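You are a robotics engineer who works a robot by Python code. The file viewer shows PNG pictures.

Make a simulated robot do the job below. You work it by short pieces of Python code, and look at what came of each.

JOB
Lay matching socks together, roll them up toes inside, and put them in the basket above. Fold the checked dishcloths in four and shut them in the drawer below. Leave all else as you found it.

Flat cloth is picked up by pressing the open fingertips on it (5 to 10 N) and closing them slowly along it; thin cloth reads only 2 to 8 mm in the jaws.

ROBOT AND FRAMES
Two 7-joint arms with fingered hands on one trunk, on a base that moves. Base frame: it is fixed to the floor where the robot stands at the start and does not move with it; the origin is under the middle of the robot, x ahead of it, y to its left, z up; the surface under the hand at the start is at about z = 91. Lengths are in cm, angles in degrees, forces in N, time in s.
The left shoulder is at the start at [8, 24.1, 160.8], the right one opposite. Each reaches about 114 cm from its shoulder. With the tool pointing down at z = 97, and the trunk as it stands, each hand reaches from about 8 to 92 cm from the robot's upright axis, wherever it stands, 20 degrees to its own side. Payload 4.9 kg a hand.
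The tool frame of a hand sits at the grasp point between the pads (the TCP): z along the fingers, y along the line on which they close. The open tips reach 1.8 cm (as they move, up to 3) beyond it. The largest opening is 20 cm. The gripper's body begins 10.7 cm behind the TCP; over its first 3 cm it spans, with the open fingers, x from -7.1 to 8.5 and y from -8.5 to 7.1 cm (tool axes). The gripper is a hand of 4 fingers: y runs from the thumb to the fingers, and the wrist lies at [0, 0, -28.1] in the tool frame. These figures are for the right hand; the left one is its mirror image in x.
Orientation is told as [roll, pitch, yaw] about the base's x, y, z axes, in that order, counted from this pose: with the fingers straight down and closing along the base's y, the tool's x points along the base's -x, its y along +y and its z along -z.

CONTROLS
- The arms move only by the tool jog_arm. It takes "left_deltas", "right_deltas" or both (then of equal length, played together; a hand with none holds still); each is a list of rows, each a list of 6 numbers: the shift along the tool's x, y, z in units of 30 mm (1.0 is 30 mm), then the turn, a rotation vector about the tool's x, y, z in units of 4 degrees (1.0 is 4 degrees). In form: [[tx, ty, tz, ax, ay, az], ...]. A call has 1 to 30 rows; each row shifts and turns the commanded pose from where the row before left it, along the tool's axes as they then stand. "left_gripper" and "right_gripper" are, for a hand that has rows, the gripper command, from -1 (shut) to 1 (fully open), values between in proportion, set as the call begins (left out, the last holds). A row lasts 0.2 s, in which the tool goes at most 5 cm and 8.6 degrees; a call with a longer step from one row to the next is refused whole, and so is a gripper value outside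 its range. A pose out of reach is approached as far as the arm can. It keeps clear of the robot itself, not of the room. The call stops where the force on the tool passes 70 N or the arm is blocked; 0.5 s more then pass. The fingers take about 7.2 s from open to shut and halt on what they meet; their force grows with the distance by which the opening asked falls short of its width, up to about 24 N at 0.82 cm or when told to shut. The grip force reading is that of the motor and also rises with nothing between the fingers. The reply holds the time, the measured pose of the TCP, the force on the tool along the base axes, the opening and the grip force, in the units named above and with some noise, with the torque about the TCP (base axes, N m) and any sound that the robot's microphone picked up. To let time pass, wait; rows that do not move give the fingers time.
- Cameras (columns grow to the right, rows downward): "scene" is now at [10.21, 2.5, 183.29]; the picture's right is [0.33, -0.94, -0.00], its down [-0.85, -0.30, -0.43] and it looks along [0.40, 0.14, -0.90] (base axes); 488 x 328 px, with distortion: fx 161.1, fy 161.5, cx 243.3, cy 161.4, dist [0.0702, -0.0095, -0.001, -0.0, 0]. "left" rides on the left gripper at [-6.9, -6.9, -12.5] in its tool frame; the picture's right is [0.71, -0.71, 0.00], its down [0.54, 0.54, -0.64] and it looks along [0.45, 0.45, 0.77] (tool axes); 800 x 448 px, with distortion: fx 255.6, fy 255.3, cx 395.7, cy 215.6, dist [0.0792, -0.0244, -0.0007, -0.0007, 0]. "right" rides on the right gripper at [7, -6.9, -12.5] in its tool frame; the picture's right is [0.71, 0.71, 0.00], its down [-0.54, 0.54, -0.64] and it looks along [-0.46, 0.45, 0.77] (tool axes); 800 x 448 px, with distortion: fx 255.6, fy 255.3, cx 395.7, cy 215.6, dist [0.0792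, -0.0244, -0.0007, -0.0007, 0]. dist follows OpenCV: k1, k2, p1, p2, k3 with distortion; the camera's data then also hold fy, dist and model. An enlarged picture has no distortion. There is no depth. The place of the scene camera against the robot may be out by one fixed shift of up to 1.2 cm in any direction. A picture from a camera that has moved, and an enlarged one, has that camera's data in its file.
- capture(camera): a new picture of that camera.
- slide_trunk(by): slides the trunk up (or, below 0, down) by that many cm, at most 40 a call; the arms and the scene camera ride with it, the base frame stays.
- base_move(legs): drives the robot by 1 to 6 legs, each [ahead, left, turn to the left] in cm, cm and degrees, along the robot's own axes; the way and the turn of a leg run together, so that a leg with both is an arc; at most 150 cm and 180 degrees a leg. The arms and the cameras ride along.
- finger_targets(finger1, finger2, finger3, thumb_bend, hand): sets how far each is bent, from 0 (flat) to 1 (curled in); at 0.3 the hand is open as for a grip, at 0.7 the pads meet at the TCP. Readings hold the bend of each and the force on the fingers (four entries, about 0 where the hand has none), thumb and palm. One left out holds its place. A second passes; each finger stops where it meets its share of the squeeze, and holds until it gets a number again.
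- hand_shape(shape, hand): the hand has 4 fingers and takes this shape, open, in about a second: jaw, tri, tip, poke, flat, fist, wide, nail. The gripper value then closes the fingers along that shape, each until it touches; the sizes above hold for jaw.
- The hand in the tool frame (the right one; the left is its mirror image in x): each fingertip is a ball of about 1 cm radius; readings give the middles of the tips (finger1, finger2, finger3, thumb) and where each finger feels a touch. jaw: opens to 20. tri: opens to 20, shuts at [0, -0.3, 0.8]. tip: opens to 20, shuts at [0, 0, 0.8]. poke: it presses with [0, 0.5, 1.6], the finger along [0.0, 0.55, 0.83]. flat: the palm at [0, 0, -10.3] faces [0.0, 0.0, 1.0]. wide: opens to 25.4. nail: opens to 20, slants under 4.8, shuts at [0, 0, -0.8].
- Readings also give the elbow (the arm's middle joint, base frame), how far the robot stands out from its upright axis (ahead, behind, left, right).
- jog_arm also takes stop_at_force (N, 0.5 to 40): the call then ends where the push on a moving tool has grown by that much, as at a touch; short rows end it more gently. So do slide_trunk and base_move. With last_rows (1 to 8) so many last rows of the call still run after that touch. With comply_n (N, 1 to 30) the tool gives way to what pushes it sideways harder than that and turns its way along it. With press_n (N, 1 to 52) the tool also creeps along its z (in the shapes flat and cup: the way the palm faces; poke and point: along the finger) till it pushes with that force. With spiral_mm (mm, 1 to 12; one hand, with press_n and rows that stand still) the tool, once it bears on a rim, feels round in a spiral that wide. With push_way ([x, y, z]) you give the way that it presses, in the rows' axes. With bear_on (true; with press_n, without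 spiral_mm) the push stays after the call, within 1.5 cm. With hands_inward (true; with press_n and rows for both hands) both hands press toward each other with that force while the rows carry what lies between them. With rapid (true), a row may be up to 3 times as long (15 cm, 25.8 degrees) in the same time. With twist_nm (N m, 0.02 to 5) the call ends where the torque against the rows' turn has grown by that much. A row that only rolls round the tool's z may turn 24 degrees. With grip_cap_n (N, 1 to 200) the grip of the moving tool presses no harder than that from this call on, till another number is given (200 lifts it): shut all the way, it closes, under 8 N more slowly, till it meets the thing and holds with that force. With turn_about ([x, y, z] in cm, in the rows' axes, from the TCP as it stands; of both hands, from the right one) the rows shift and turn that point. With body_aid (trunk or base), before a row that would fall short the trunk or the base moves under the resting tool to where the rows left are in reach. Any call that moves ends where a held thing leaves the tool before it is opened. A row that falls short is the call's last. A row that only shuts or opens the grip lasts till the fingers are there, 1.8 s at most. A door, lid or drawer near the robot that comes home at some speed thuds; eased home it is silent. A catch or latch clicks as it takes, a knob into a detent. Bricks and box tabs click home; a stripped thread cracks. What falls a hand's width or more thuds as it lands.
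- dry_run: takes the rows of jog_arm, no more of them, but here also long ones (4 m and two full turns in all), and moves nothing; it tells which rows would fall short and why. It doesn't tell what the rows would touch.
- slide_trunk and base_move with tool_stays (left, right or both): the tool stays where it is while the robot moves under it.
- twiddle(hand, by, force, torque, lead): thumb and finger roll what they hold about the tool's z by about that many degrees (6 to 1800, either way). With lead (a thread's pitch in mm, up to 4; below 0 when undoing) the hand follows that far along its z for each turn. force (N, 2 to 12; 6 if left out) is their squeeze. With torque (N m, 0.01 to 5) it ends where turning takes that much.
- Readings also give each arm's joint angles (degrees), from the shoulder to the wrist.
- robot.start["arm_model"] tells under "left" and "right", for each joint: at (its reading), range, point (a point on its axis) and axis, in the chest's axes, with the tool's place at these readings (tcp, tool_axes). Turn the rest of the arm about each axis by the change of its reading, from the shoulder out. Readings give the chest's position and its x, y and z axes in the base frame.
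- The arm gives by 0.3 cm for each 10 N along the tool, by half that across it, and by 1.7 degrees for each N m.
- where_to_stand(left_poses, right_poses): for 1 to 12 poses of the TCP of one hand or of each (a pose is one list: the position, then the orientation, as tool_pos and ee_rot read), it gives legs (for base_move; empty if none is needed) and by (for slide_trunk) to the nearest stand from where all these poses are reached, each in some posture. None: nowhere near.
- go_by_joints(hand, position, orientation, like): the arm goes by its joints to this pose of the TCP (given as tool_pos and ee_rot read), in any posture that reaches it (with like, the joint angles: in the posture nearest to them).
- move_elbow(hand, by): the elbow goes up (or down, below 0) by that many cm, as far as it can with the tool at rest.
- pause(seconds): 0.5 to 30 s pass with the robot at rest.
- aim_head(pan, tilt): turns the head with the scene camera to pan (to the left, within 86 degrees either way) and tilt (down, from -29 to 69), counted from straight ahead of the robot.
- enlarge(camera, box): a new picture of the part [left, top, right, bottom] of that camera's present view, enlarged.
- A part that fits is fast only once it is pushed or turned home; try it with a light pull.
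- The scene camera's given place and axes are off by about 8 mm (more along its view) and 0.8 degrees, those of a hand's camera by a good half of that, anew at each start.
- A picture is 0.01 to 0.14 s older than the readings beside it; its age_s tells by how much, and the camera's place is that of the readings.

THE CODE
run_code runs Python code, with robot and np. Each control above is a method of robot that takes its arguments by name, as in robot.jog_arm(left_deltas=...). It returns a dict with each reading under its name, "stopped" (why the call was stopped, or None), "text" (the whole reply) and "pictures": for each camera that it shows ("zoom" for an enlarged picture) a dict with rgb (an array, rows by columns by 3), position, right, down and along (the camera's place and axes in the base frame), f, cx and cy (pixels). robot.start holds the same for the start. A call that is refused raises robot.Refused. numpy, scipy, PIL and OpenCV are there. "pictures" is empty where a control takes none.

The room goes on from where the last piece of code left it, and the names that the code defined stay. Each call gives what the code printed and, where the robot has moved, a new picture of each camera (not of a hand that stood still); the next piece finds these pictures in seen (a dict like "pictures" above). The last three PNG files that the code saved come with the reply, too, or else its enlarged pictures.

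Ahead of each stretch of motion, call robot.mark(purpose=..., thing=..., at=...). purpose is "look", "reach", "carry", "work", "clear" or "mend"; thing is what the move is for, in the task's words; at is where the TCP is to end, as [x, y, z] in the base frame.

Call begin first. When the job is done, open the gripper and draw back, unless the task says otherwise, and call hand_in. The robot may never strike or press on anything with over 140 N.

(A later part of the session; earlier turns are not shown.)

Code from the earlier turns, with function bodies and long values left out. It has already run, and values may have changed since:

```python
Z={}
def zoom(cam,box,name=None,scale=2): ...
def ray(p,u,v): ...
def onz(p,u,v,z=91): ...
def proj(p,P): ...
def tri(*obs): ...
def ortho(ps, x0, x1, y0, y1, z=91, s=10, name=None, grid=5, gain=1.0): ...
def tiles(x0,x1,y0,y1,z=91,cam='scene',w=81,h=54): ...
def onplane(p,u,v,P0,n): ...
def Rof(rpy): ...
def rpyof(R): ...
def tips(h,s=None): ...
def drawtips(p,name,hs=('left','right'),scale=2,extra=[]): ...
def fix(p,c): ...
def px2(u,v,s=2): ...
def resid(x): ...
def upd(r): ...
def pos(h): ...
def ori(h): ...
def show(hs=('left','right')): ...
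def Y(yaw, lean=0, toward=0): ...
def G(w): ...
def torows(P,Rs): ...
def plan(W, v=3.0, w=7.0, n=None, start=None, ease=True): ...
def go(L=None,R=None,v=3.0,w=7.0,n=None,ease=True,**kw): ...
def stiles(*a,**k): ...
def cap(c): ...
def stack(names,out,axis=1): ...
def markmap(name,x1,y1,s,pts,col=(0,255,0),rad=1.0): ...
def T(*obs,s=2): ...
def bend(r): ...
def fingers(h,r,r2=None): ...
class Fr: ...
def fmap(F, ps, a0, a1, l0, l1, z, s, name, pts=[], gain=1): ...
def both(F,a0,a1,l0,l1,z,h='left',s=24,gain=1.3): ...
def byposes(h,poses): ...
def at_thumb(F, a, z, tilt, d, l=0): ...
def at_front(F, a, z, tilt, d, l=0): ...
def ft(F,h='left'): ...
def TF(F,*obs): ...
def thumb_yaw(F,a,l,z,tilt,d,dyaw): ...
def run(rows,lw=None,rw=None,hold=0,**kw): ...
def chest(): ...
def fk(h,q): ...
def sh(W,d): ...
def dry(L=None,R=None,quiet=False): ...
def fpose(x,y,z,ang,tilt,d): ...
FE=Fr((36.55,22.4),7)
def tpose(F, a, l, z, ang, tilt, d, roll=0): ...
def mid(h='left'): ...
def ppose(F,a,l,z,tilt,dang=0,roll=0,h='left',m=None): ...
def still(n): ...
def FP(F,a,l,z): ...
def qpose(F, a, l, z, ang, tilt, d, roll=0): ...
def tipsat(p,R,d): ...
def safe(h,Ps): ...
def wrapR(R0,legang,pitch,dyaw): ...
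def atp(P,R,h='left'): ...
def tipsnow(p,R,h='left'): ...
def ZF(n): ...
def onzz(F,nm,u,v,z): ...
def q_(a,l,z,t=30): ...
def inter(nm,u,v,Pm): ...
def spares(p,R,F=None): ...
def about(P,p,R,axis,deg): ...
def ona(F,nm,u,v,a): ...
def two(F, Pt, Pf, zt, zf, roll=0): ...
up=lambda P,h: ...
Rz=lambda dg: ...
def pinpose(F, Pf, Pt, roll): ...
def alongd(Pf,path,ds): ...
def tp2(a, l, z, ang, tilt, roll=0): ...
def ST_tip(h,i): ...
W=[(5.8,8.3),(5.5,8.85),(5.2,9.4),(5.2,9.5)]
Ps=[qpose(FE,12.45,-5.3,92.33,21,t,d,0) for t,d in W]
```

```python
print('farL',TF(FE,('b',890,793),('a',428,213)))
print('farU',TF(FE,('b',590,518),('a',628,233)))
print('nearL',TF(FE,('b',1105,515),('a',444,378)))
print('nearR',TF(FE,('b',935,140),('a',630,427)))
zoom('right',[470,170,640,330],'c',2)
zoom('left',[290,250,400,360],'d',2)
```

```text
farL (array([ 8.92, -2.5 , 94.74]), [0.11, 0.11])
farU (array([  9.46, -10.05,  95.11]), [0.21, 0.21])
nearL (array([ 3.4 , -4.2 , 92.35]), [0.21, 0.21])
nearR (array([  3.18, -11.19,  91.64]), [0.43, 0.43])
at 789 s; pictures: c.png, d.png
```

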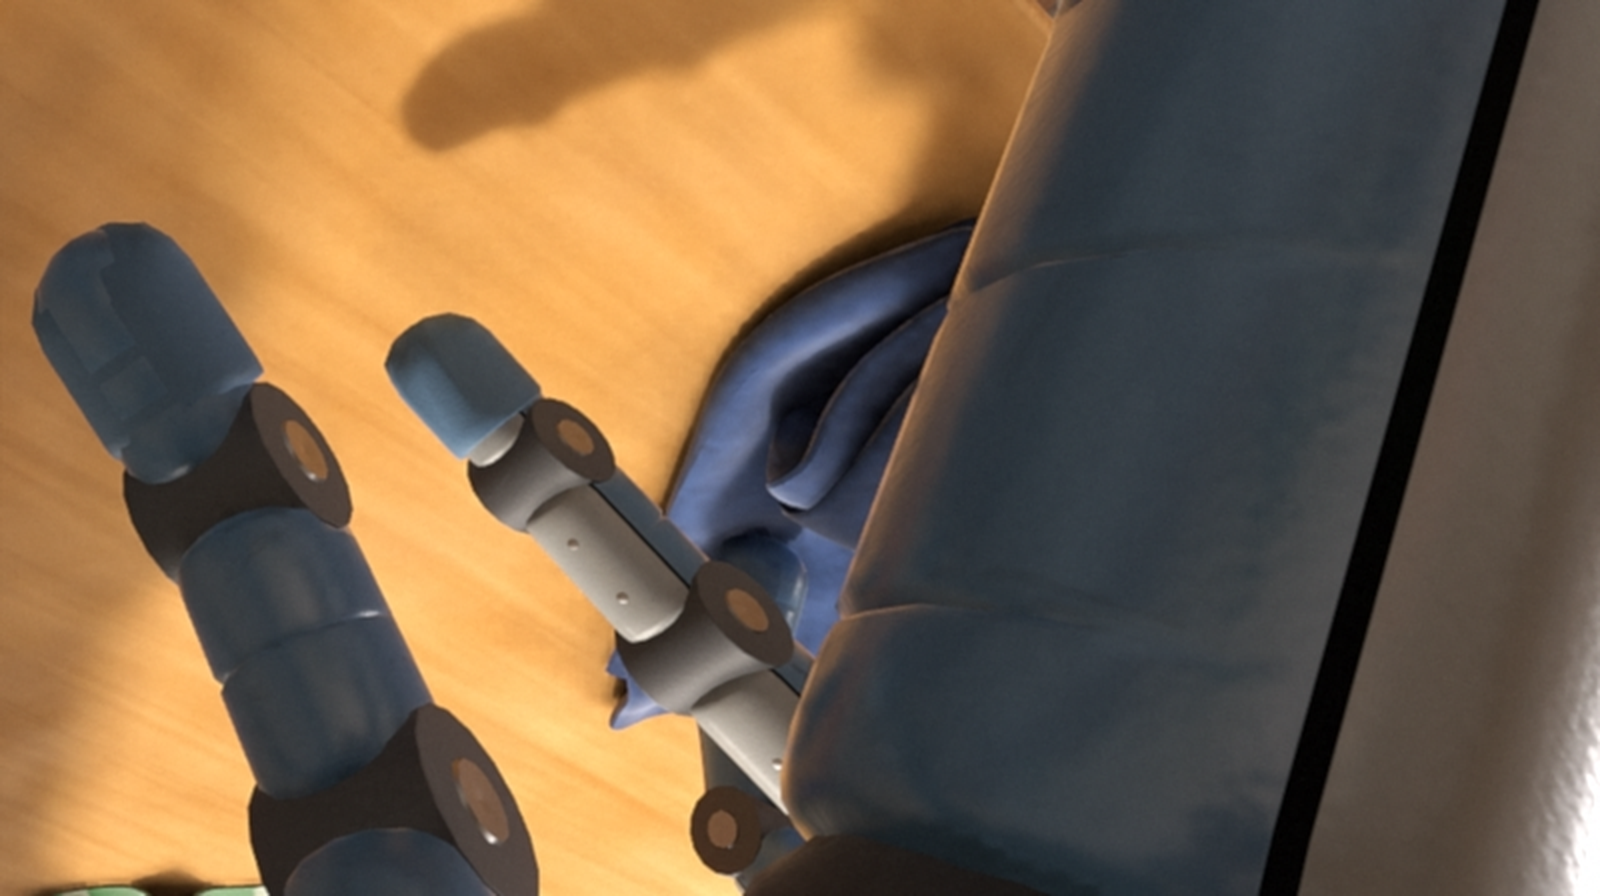

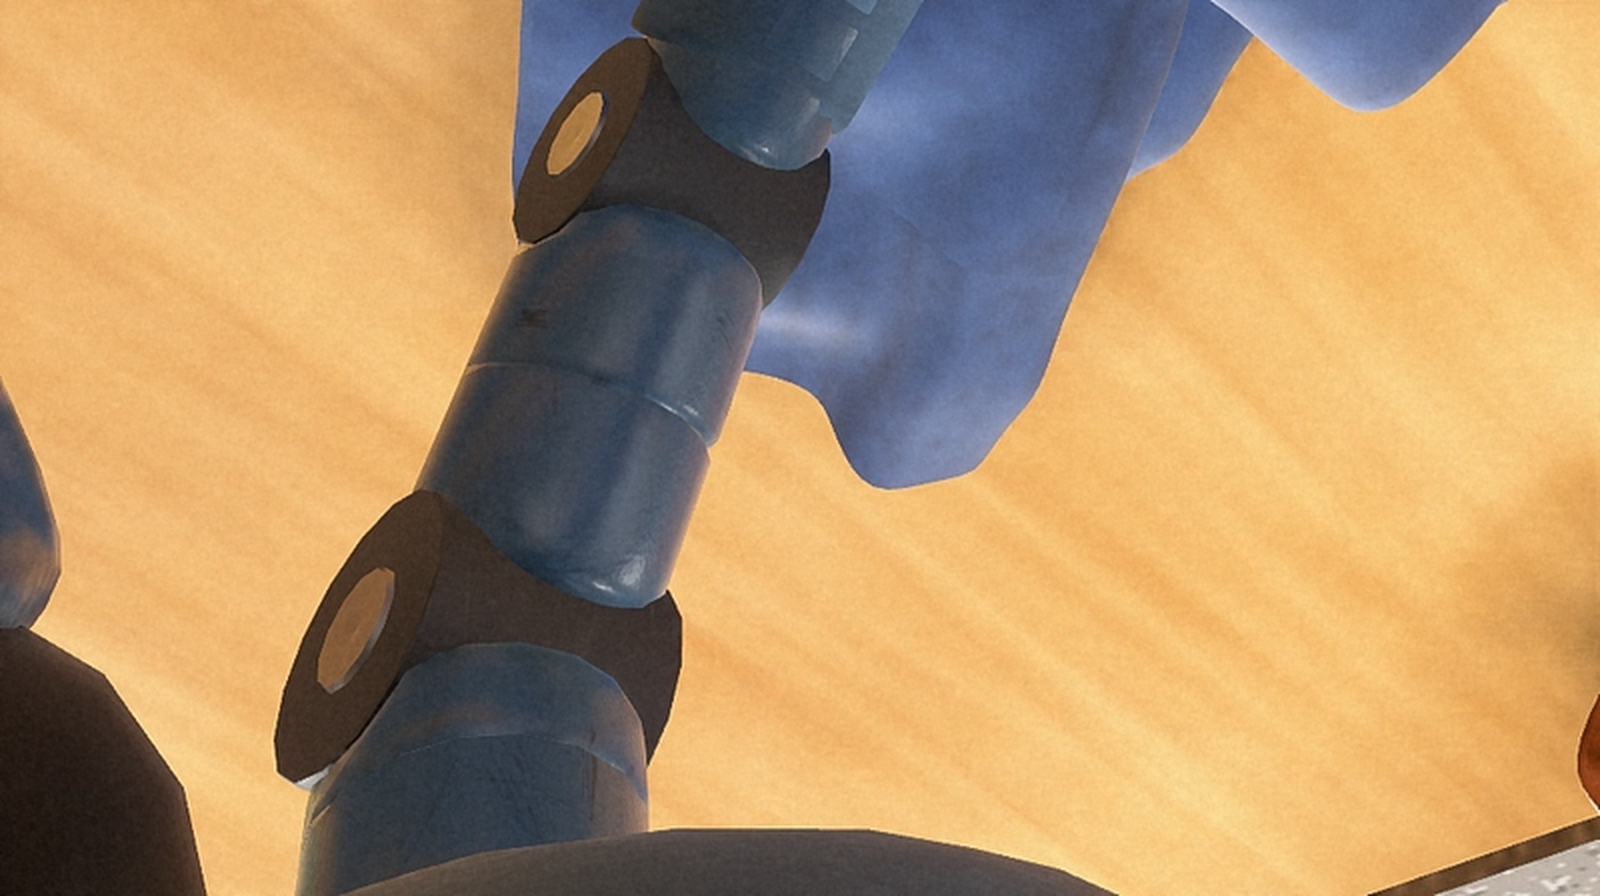

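```python
W=[(12.8,-5.15,93.5,0,20),(12.7,-5.2,95.0,-4,19),(12.0,-5.4,96.5,-7,18),(10.3,-5.9,97.3,-9,16),(8.2,-6.5,97.3,-11,14),(6.6,-6.9,96.6,-14,13),(6.0,-7.1,95.5,-18,12),(6.3,-7.1,94.4,-21,12),(6.8,-7.05,93.6,-22,12),(7.1,-7.0,93.15,-22,12),(7.1,-7.0,92.9,-22,12)]
Ps=[qpose(FE,a,l,z,hd,t,10.0,0.2*i) for i,(a,l,z,t,hd) in enumerate(W)]
print(np.round(spares(*Ps[-1]),1))
robot.mark(purpose='reach',thing='blue socks: finger on the packet for the third half turn',at=Ps[-1][0].round(1).tolist())
r=run(safe('left',Ps),lw=8.05,hold=1)
show(['left']); ft(FE)
zoom('left',[270,120,490,340],'b',2)
zoom('scene',[222,118,267,162],'a',2)
```

```text
[[  3.  -22.   92.5]
 [  0.4   7.1  93.5]]
max step 2.170910398948426 5.100792619046913
t 792.0 stopped None
  left p [39.49, 15.31, 91.74] rpy [22.3, 2.2, -78.1] F [-1.5, -2.1, 6.8] w 8.21 g 0.1 ff [0.0, 0.0, 0.0, 0.0, 0.0, 0.1]
     j [33.1, 82.9, -135.2, 120.9, 35.0, -69.7, 122.1] elb [31.8, 45.7, 142.1] tips [[-14.62, 0.02, -1.32], [-0.09, 5.03, 0.81], [14.43, 0.0, -1.07], [0.03, -5.0, 0.87]]
front,rear: [array([ 7.01, -7.11, 92.89]), array([-2.24, -7.63, 89.04])]
at 792 s; pictures: scene, left, b.png, a.png
```

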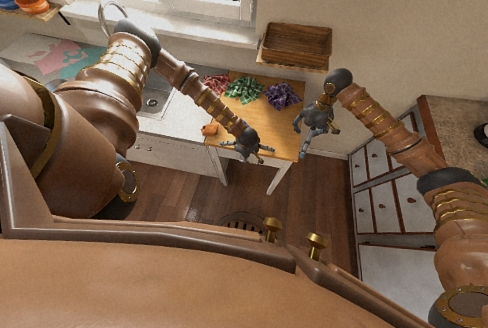

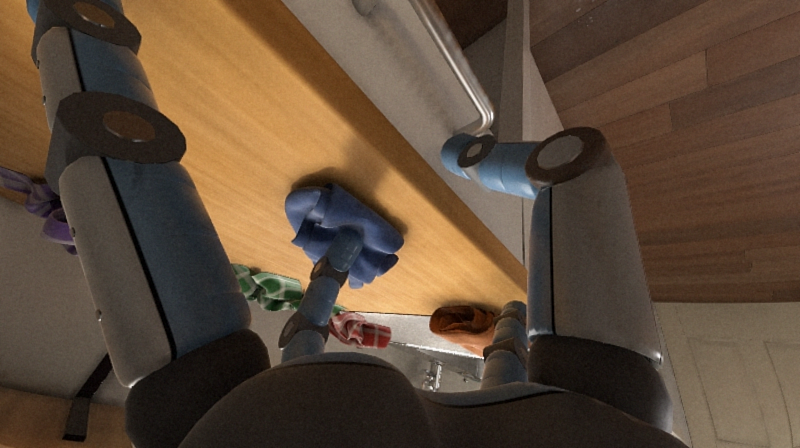

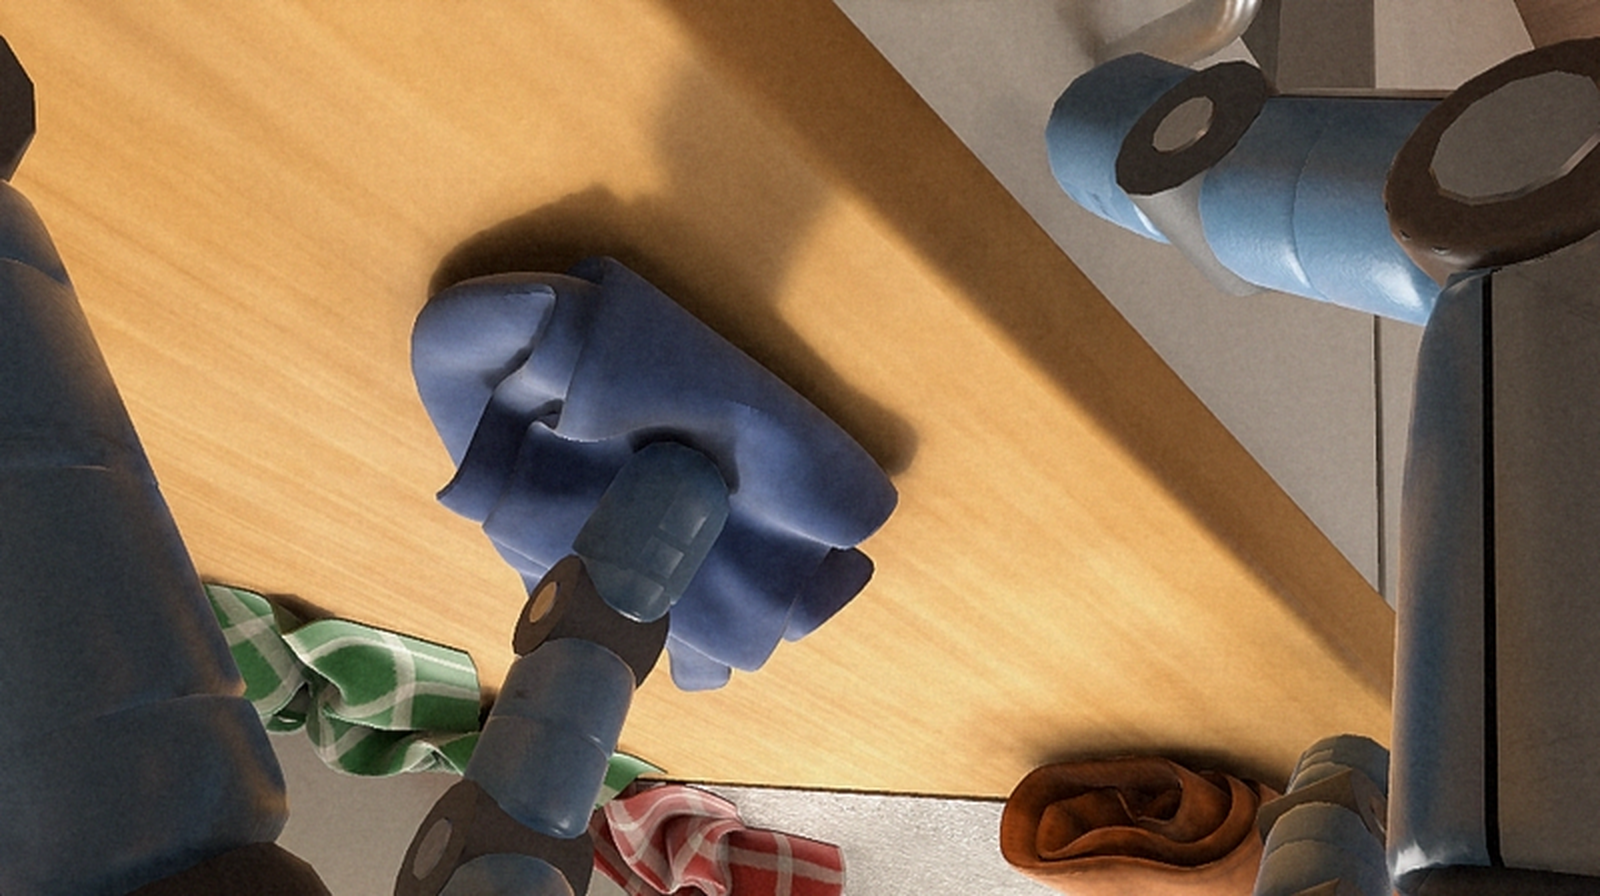

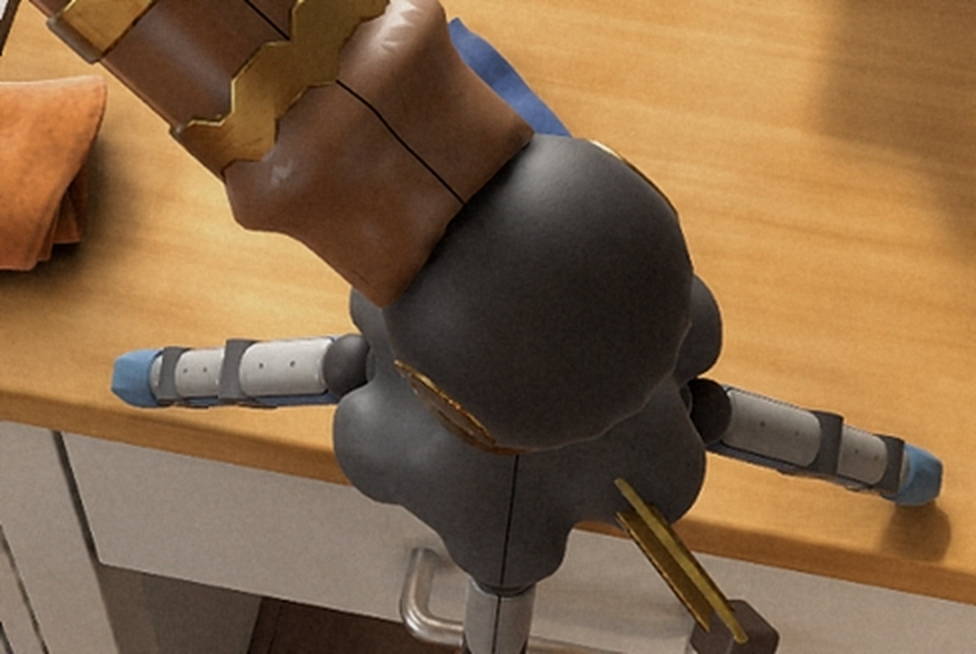

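```python
for nm,(u,v,z) in dict(R=(605,260,91.9),L=(897,497,92.3)).items(): print(nm,np.round(onzz(FE,'b',u,v,z),1))
N=9
aa=np.linspace(7.05,0.9,N+1)[1:]; tt=[-21.5,-21.5,-22.5,-24,-26.5,-30,-34,-38,-42]; dd=np.linspace(10,5.1,N+1)[1:]
hh=np.linspace(12,7,N+1)[1:]
Ps=[qpose(FE,a,-7.05,92.95,h,t,d,0.8) for i,(a,t,d,h) in enumerate(zip(aa,tt,dd,hh))]
for p,d in zip(Ps,dd): print(np.round(FE.of(p[0]+p[1]@np.array([0,-d/2,.8])),1),np.round(spares(*p),1).tolist())
robot.mark(purpose='work',thing='blue socks: draw the packet to the edge',at=Ps[-1][0].round(1).tolist())
r=run(safe('left',Ps),lw=3.2,hold=1)
show(['left']); ft(FE)
zoom('left',[290,100,510,320],'b',2)
zoom('scene',[222,118,267,162],'a',2)
```

```text
R [  3.8 -10.9  91.9]
L [ 3.6 -4.5 92.3]
[-2.4 -7.7 89.5] [[2.3, -22.0, 93.0], [0.1, 7.1, 93.4]]
[-2.6 -7.6 89.7] [[1.8, -22.0, 93.1], [-0.2, 7.2, 93.5]]
[-2.7 -7.5 89.7] [[1.2, -21.9, 93.1], [-0.5, 7.2, 93.5]]
[-2.8 -7.4 89.8] [[0.6, -21.9, 93.1], [-0.8, 7.3, 93.5]]
[-2.9 -7.3 89.7] [[0.0, -21.8, 93.0], [-1.1, 7.4, 93.4]]
[-2.9 -7.2 89.6] [[-0.6, -21.8, 92.9], [-1.4, 7.4, 93.3]]
[-2.9 -7.1 89.5] [[-1.2, -21.7, 92.8], [-1.8, 7.5, 93.2]]
[-2.9 -7.  89.5] [[-1.8, -21.7, 92.7], [-2.1, 7.5, 93.1]]
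[-2.9 -7.  89.5] [[-2.4, -21.6, 92.6], [-2.4, 7.6, 93.0]]
max step 0.44922356063101077 4.0460561992101045
t 794.5 stopped None
  left p [35.8, 15.23, 91.71] rpy [41.6, 0.5, -82.9] F [-0.6, -1.0, 0.5] w 3.34 g 0.0 ff [0.0, 0.0, 0.1, 0.0, 0.0, 0.0]
     j [35.1, 73.1, -144.8, 127.1, 3.4, -88.8, 129.6] elb [28.9, 46.2, 134.3] tips [[-14.56, 0.02, -1.14], [0.03, 2.72, 0.82], [14.65, 0.04, -1.3], [0.02, -2.42, 0.76]]
front,rear: [array([ 0.96, -7.  , 92.9 ]), array([-2.92, -6.99, 89.54])]
at 794 s; pictures: scene, left, b.png, a.png
```

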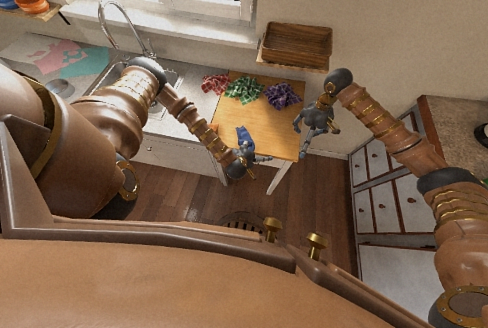

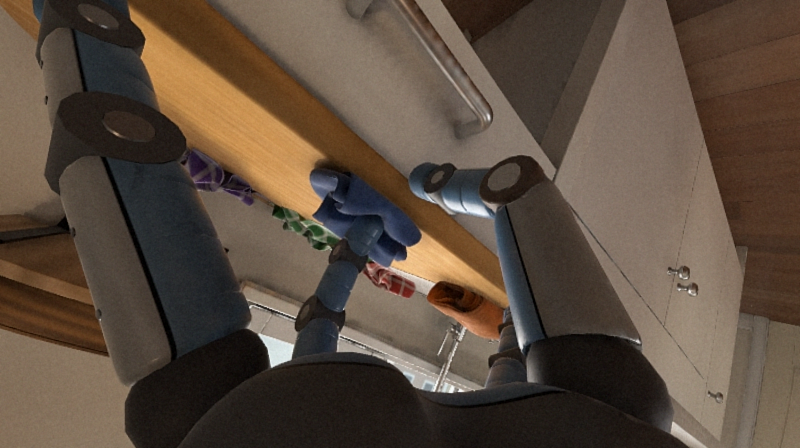

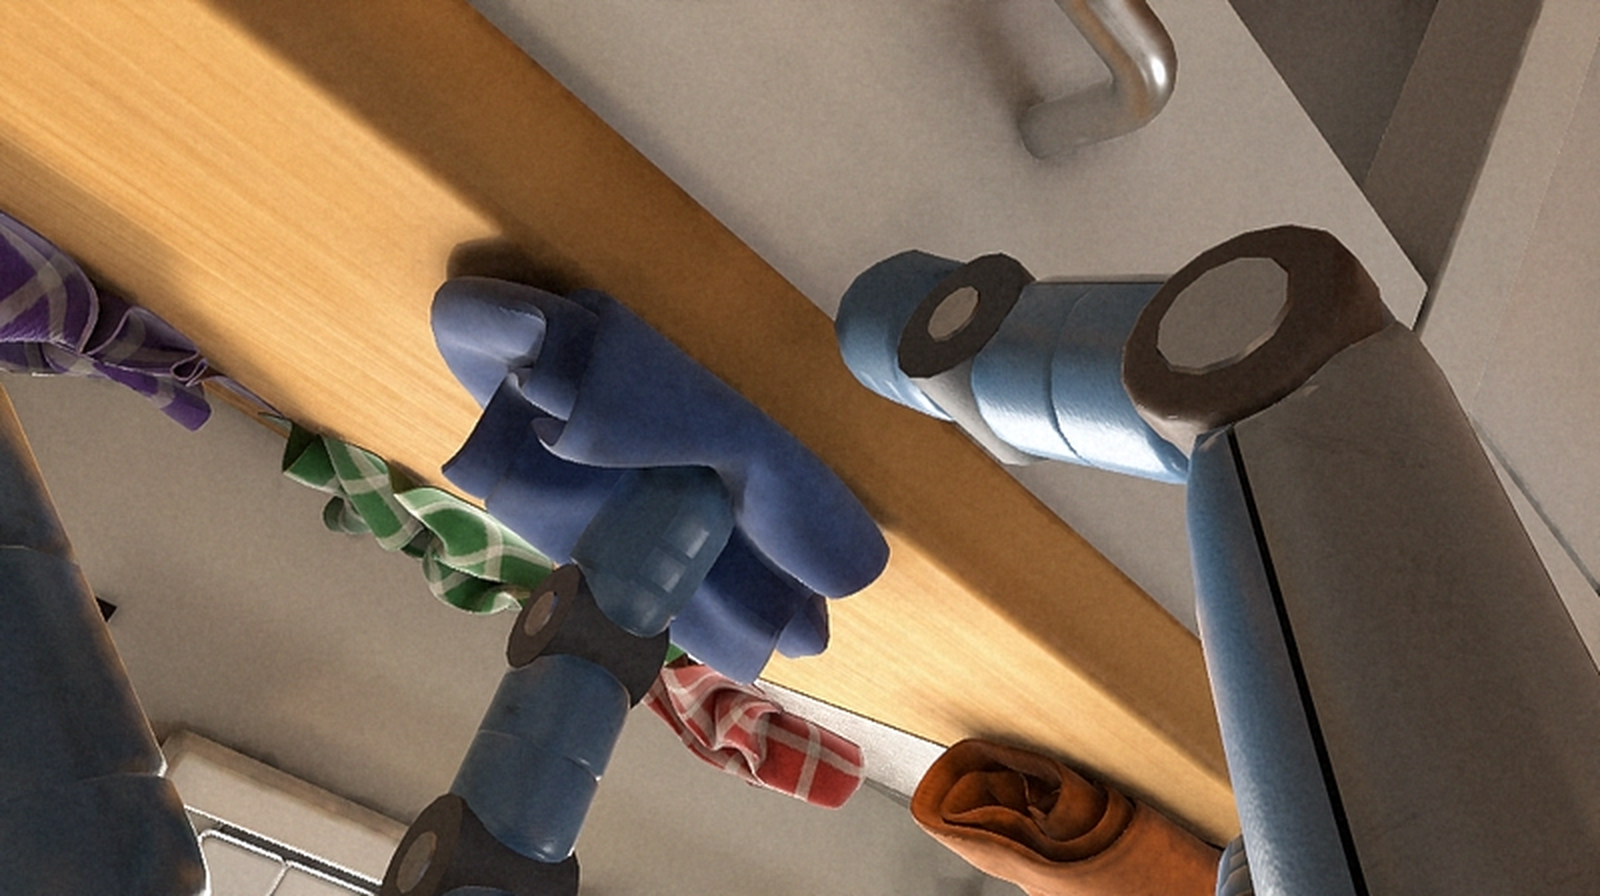

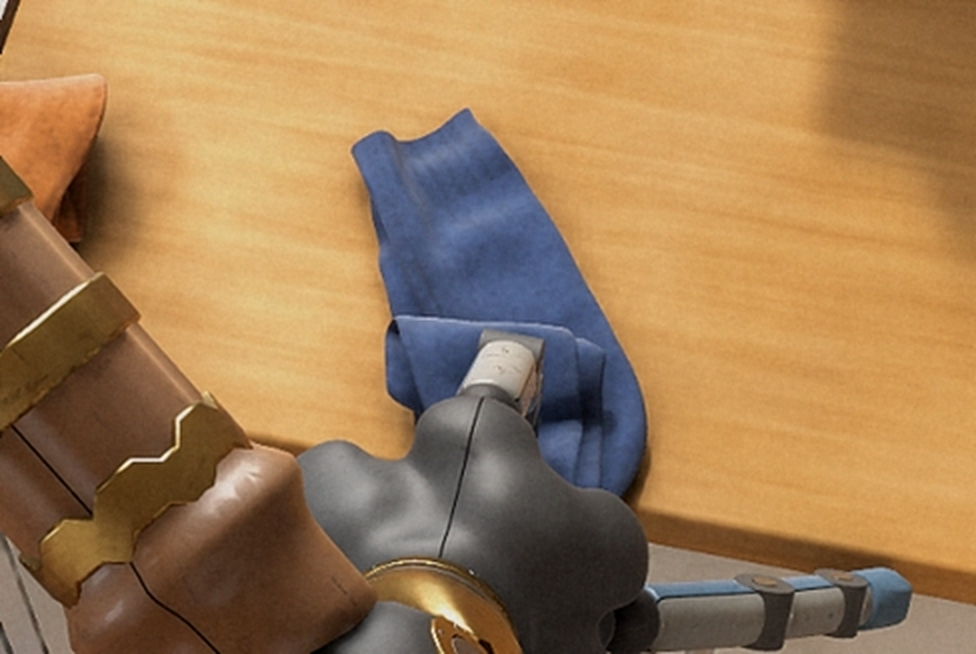

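```python
print('farL',TF(FE,('b',752,682),('a',396,317)))
print('farU',TF(FE,('b',443,468),('a',603,350)))
for nm,(u,v) in dict(R=(590,290),L=(885,545),M=(740,395)).items(): print(nm,[np.round(onzz(FE,'b',u,v,z),1).tolist() for z in (91.4,91.9,92.4)])
for nm,(u,v,z) in dict(cuffL=(360,140,92),cuffR=(468,110,91.7),heel=(648,440,91.7)).items(): print(nm,np.round(onzz(FE,'a',u,v,z),1))
print(FE.of(np.array(Z['b']['position'])))
zoom('right',[470,120,640,290],'c',2)
```

```text
farL (array([ 3.96, -2.14, 94.53]), [0.24, 0.24])
farU (array([ 4.52, -9.85, 94.06]), [0.27, 0.27])
R [[-0.8, -10.4, 91.4], [-2.3, -10.8, 91.9], [-3.7, -11.1, 92.4]]
L [[0.4, -2.9, 91.4], [-1.2, -4.0, 91.9], [-2.7, -5.2, 92.4]]
M [[-1.2, -7.7, 91.4], [-2.6, -8.4, 91.9], [-4.0, -9.0, 92.4]]
cuffL [13.4  1.3 92. ]
cuffR [15.9 -2.6 91.7]
heel [  2.5 -12.4  91.7]
[-15.11 -13.98  96.32]
at 794 s; pictures: c.png
```

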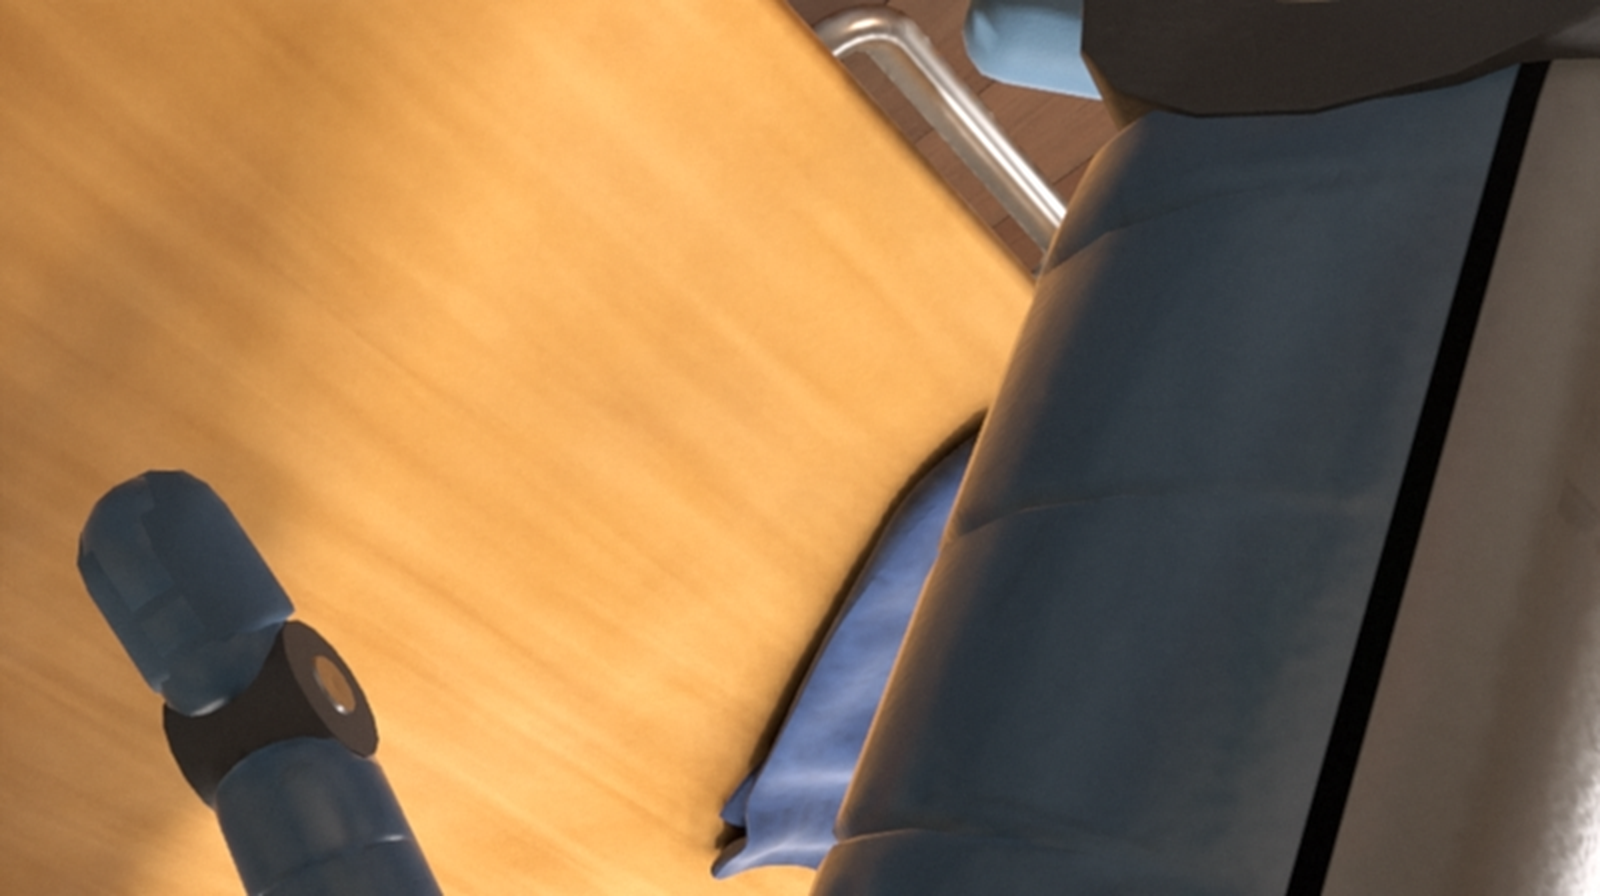

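```python
W=[(1.0,93.6,-41),(1.3,94.3,-40),(2.0,94.3,-39),(2.35,93.6,-39),(2.4,92.95,-39),(2.4,92.75,-39),(1.9,92.75,-40),(1.4,92.75,-41),(0.9,92.75,-42)]
Ps=[qpose(FE,a,-7.0,z,7,t,5.15,0.8) for a,z,t in W]
r=run(safe('left',Ps),hold=1)
show(['left']); ft(FE)
zoom('left',[290,100,510,320],'b',2)
zoom('scene',[222,118,267,162],'a',2)
```

```text
max step 0.8193755667570464 1.0000000000000075
t 797.0 stopped None
  left p [36.07, 15.34, 91.63] rpy [42.0, 0.8, -82.8] F [0.5, -1.1, 5.2] w 3.14 g 0.1 ff [0.0, 0.0, 0.1, 0.1, 0.0, 0.0]
     j [34.8, 73.2, -144.9, 126.7, 3.4, -89.0, 129.9] elb [29.0, 46.0, 134.3] tips [[-14.56, 0.08, -1.32], [0.06, 2.78, 0.91], [14.65, 0.04, -1.3], [0.02, -2.59, 0.85]]
front,rear: [array([ 1.34, -6.9 , 92.81]), array([-2.69, -6.9 , 89.27])]
at 797 s; pictures: scene, b.png, a.png
```

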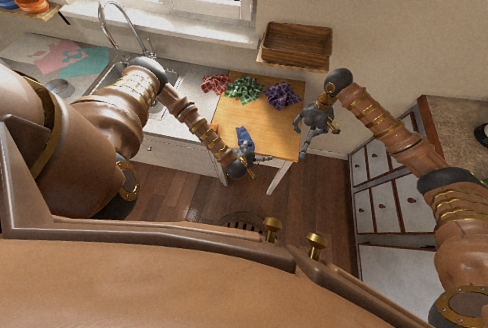

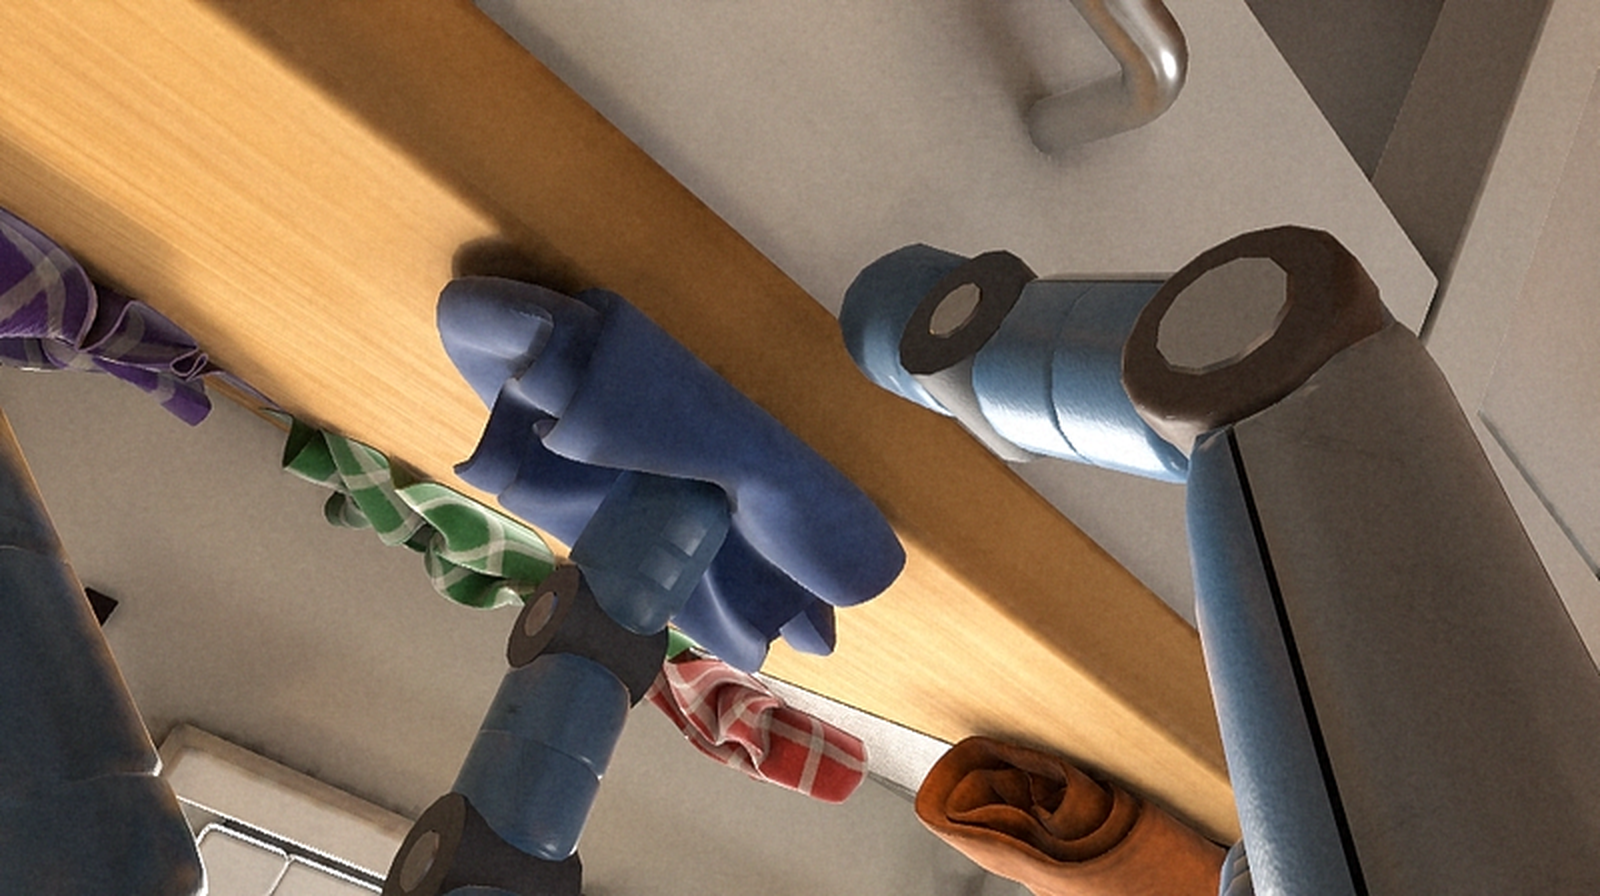

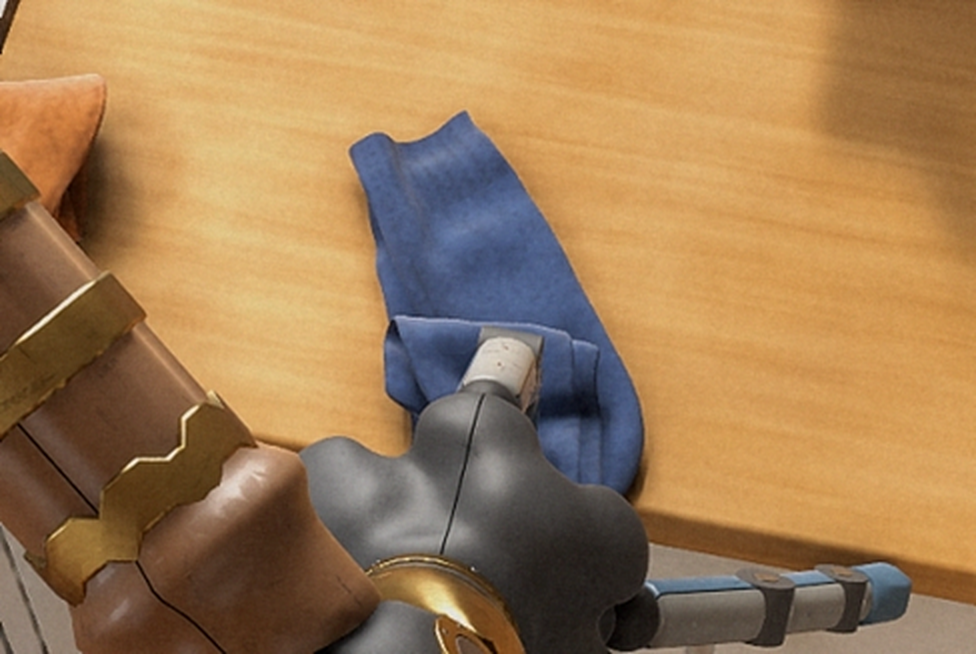

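```python
W=[(0.95,-42,4.8),(0.6,-42,4.25),(0.45,-41,3.7),(0.45,-38,3.2),(0.5,-34,2.9),(0.55,-31,2.9)]
Ps=[qpose(FE,a,-6.95,92.75+0.02*i,7,t,d,0.8) for i,(a,t,d) in enumerate(W)]
robot.mark(purpose='work',thing='blue socks: pinch the packet',at=Ps[-1][0].round(1).tolist())
r=run(safe('left',Ps),lw=1.0)
ft(FE)
zoom('left',[290,100,510,320],'c',2)
r=robot.finger_targets(hand='left',finger1=0,finger3=0,finger2=0.725,thumb_bend=0.73); upd(r)
show(['left']); ft(FE)
zoom('left',[290,100,510,320],'b',2)
zoom('scene',[222,118,267,162],'a',2)
```

```text
max step 0.32235447591776323 3.999999999999994
front,rear: [array([ 0.54, -6.89, 92.86]), array([-1.73, -6.93, 91.74])]
t 800.4 stopped None
  left p [36.16, 15.34, 92.79] rpy [31.1, 1.2, -83.3] F [-1.6, -1.2, 3.0] w 11.53 g 0.1 ff [0.1, 0.0, 0.0, 0.1, 0.0, 0.0]
     j [36.6, 78.4, -139.2, 128.4, 17.8, -79.6, 124.0] elb [29.6, 47.7, 138.4] tips [[-13.02, -0.01, 0.03], [-0.02, 1.7, 0.94], [13.74, 0.03, -0.76], [0.01, -0.65, 0.7]]
front,rear: [array([ 0.69, -6.99, 92.86]), array([-1.44, -6.93, 91.86])]
at 800 s; pictures: scene, left, c.png, b.png, a.png
```

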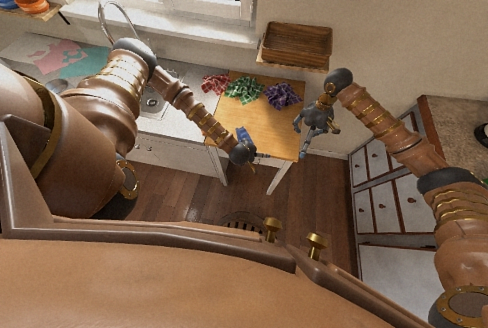

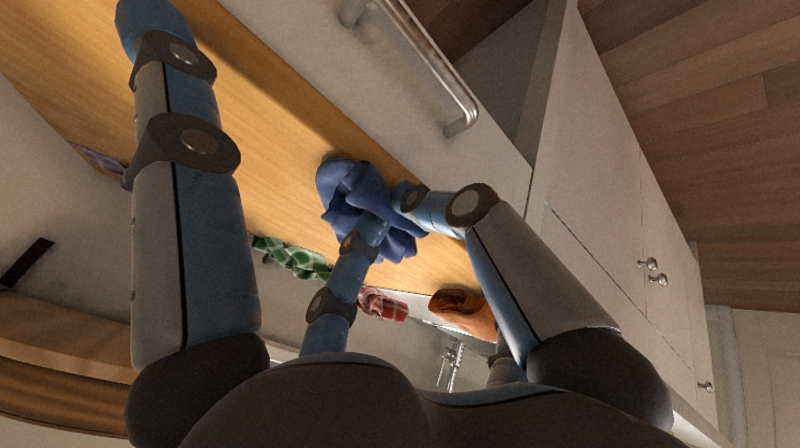

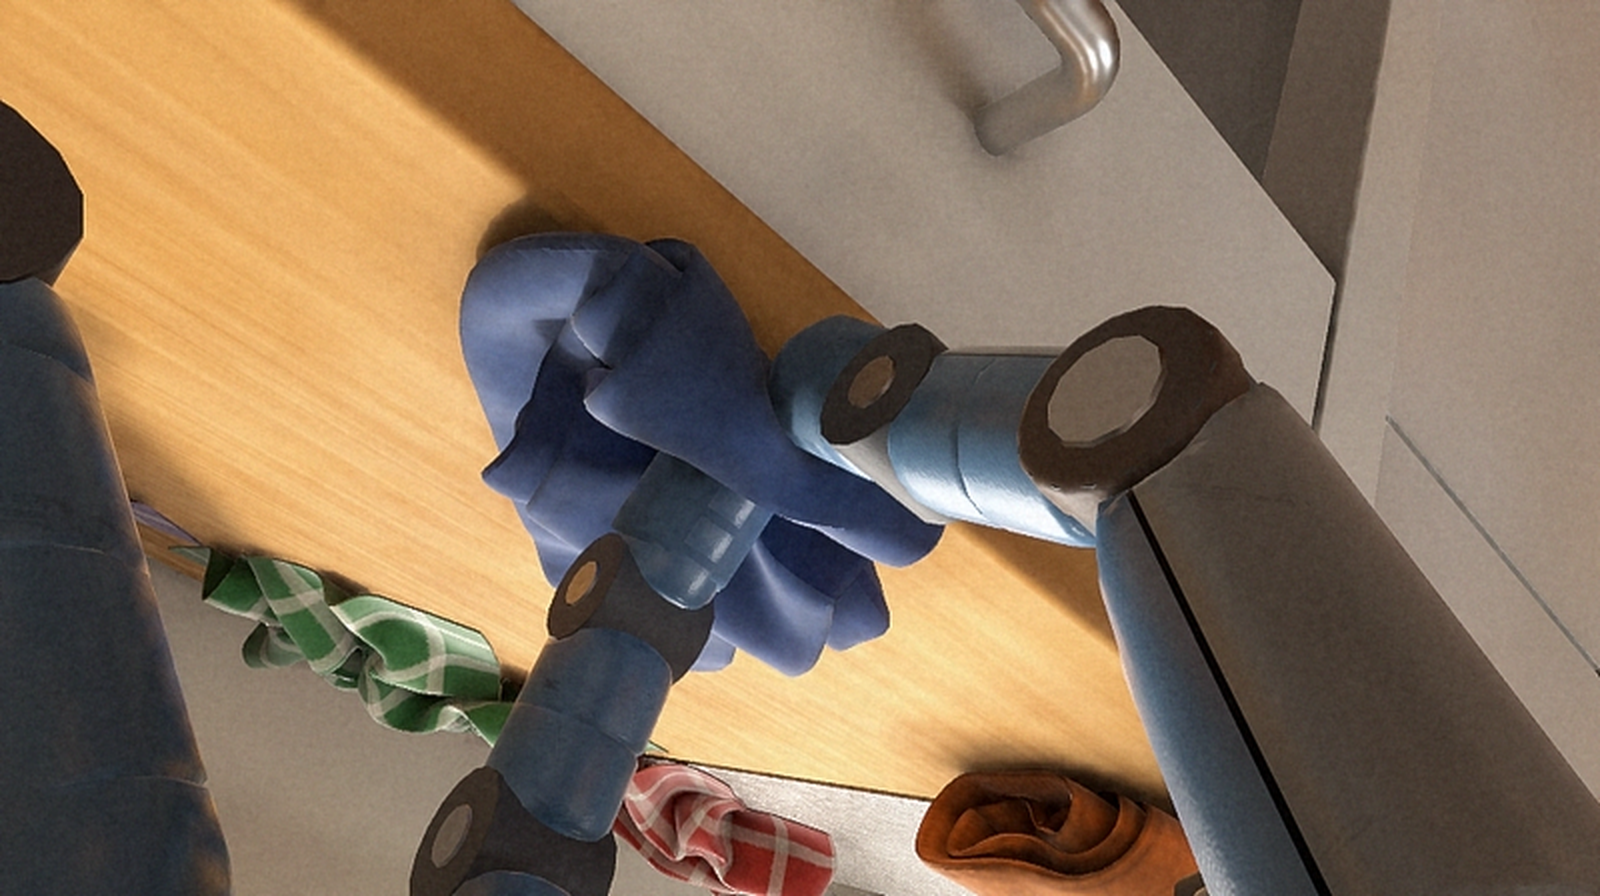

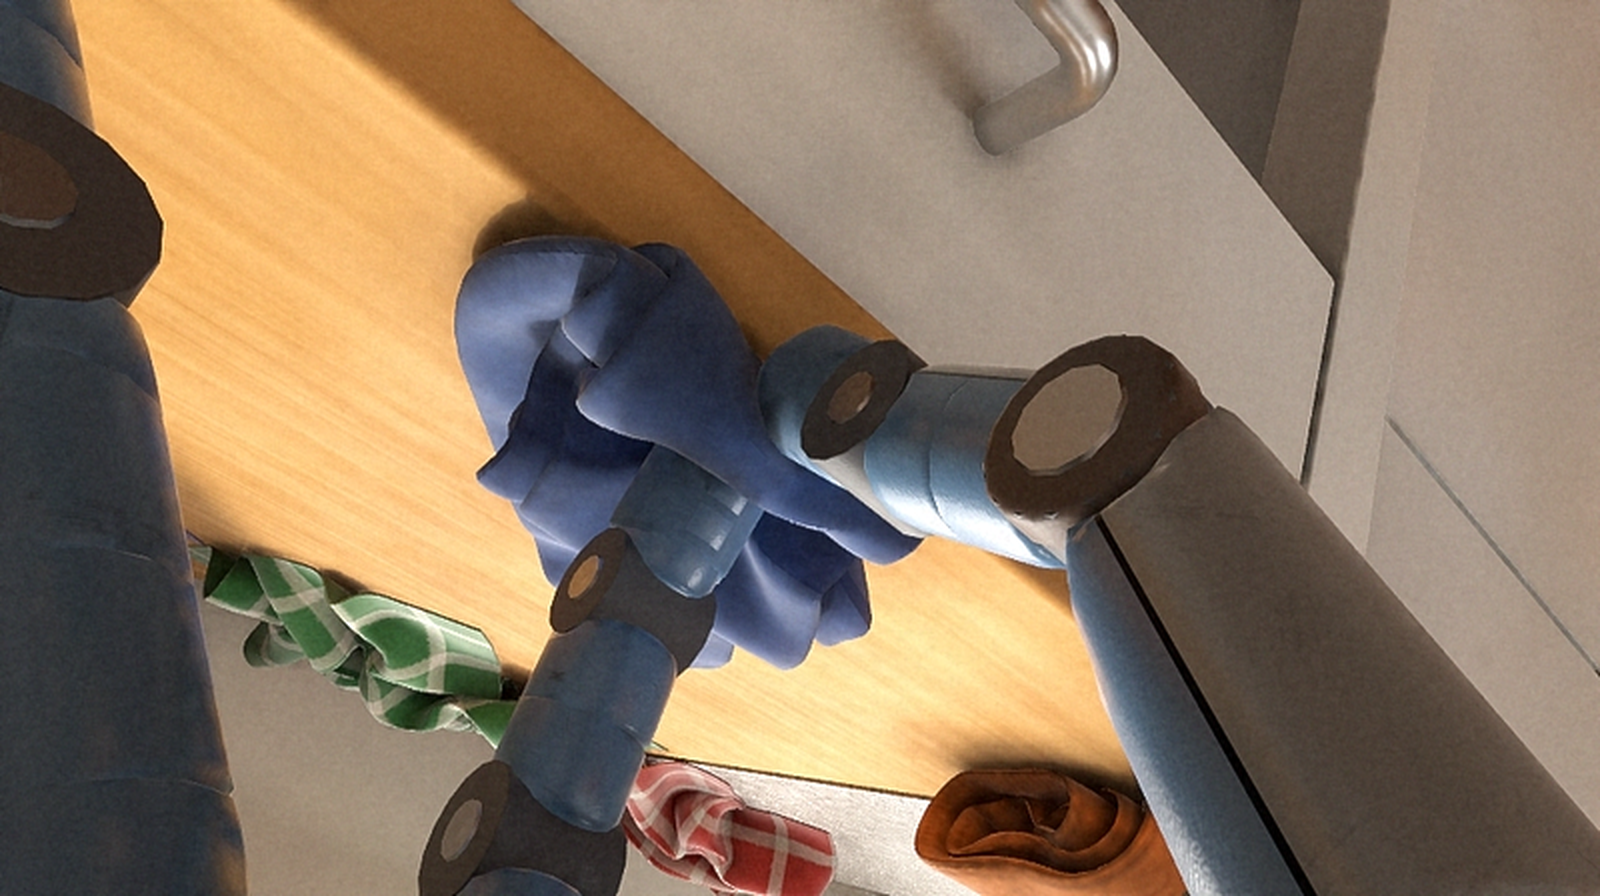

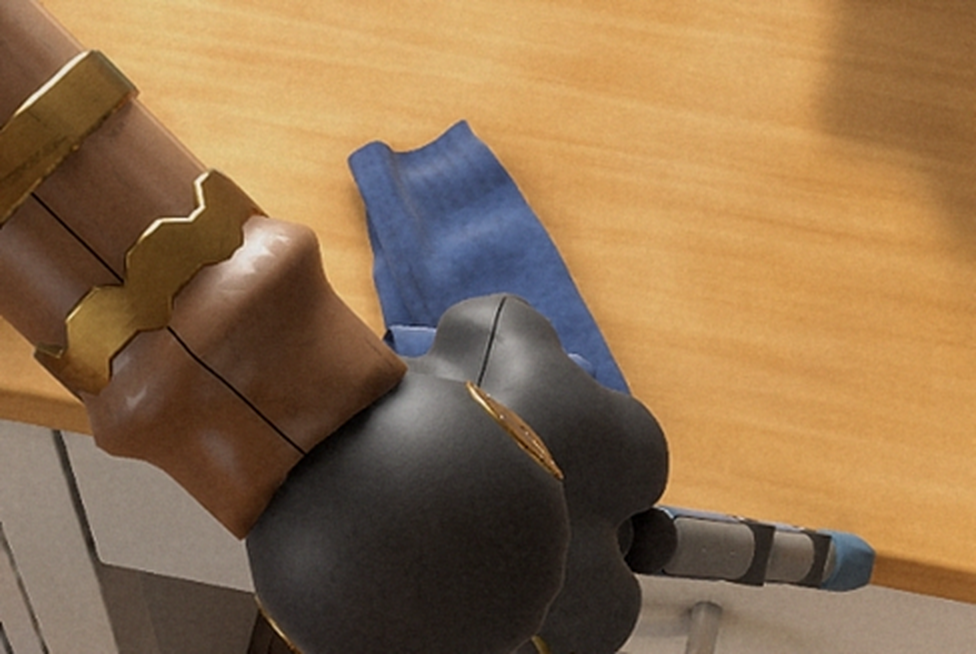

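```python
print(FE.of(pos('left')+ori('left')@mid('left')))
W=[(-0.3,-6.95,93.1,-28,0,0.5),(0.0,-6.9,94.1,-22,1,0),(0.5,-6.8,95.2,-15,3,0),(1.3,-6.6,96.2,-8,6,0),(2.3,-6.3,96.9,-1,9,0),(3.4,-6.0,97.2,6,12,0),(4.5,-5.7,97.1,13,15,0),(5.5,-5.4,96.7,20,18,0),(6.4,-5.1,96.2,26,21,0),(7.1,-4.9,95.7,32,24,0),(7.7,-4.7,95.2,38,26,0),(8.1,-4.55,94.8,43,28,0)]
Ps=[ppose(FE,*w) for w in W]
print(np.round(spares(*Ps[-1]),1))
rows=safe('left',Ps)
d_=robot.dry_run(left_deltas=rows['left']); print(d_['text'][:200])
if 'every row' in d_['text']:
    robot.mark(purpose='work',thing='blue socks: third half turn',at=Ps[-1][0].round(1).tolist())
    r=run(rows,hold=1)
    show(['left']); ft(FE)
    zoom('left',[270,90,510,330],'b',2)
    zoom('scene',[222,118,267,162],'a',2)
    zoom('right',[470,170,640,330],'c',2)
```

```text
[-0.37 -6.96 92.36]
[[ 15.9 -16.9  96.7]
 [  2.2   8.8  96.7]]
max step 1.4105034253677906 7.615037886493779
every row is in reach
left fingertips at the last pose, as now bent (base frame): [[52.8, 8.4, 95.6], [45.8, 19.3, 93.7], [37.8, 30.6, 96.1], [44.5, 18.5, 95.6]]
t 803.5 stopped None
  left p [45.31, 19.06, 95.63] rpy [-43.4, -0.3, -55.0] F [-1.8, -1.1, 2.8] w 11.67 g 0.0 ff [0.1, 0.0, 0.0, 0.1, 0.0, 0.1]
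     j [39.2, 73.6, -114.1, 69.2, 122.7, -81.7, 57.1] elb [28.6, 48.0, 136.2] tips [[-13.14, -0.08, -0.1], [-0.07, 1.48, 0.98], [14.1, 0.03, -0.96], [-0.01, -0.77, 0.77]]
front,rear: [array([ 8.68, -4.26, 93.9 ]), array([ 7.33, -4.9 , 95.6 ])]
at 804 s; pictures: scene, left, b.png, a.png, c.png
```

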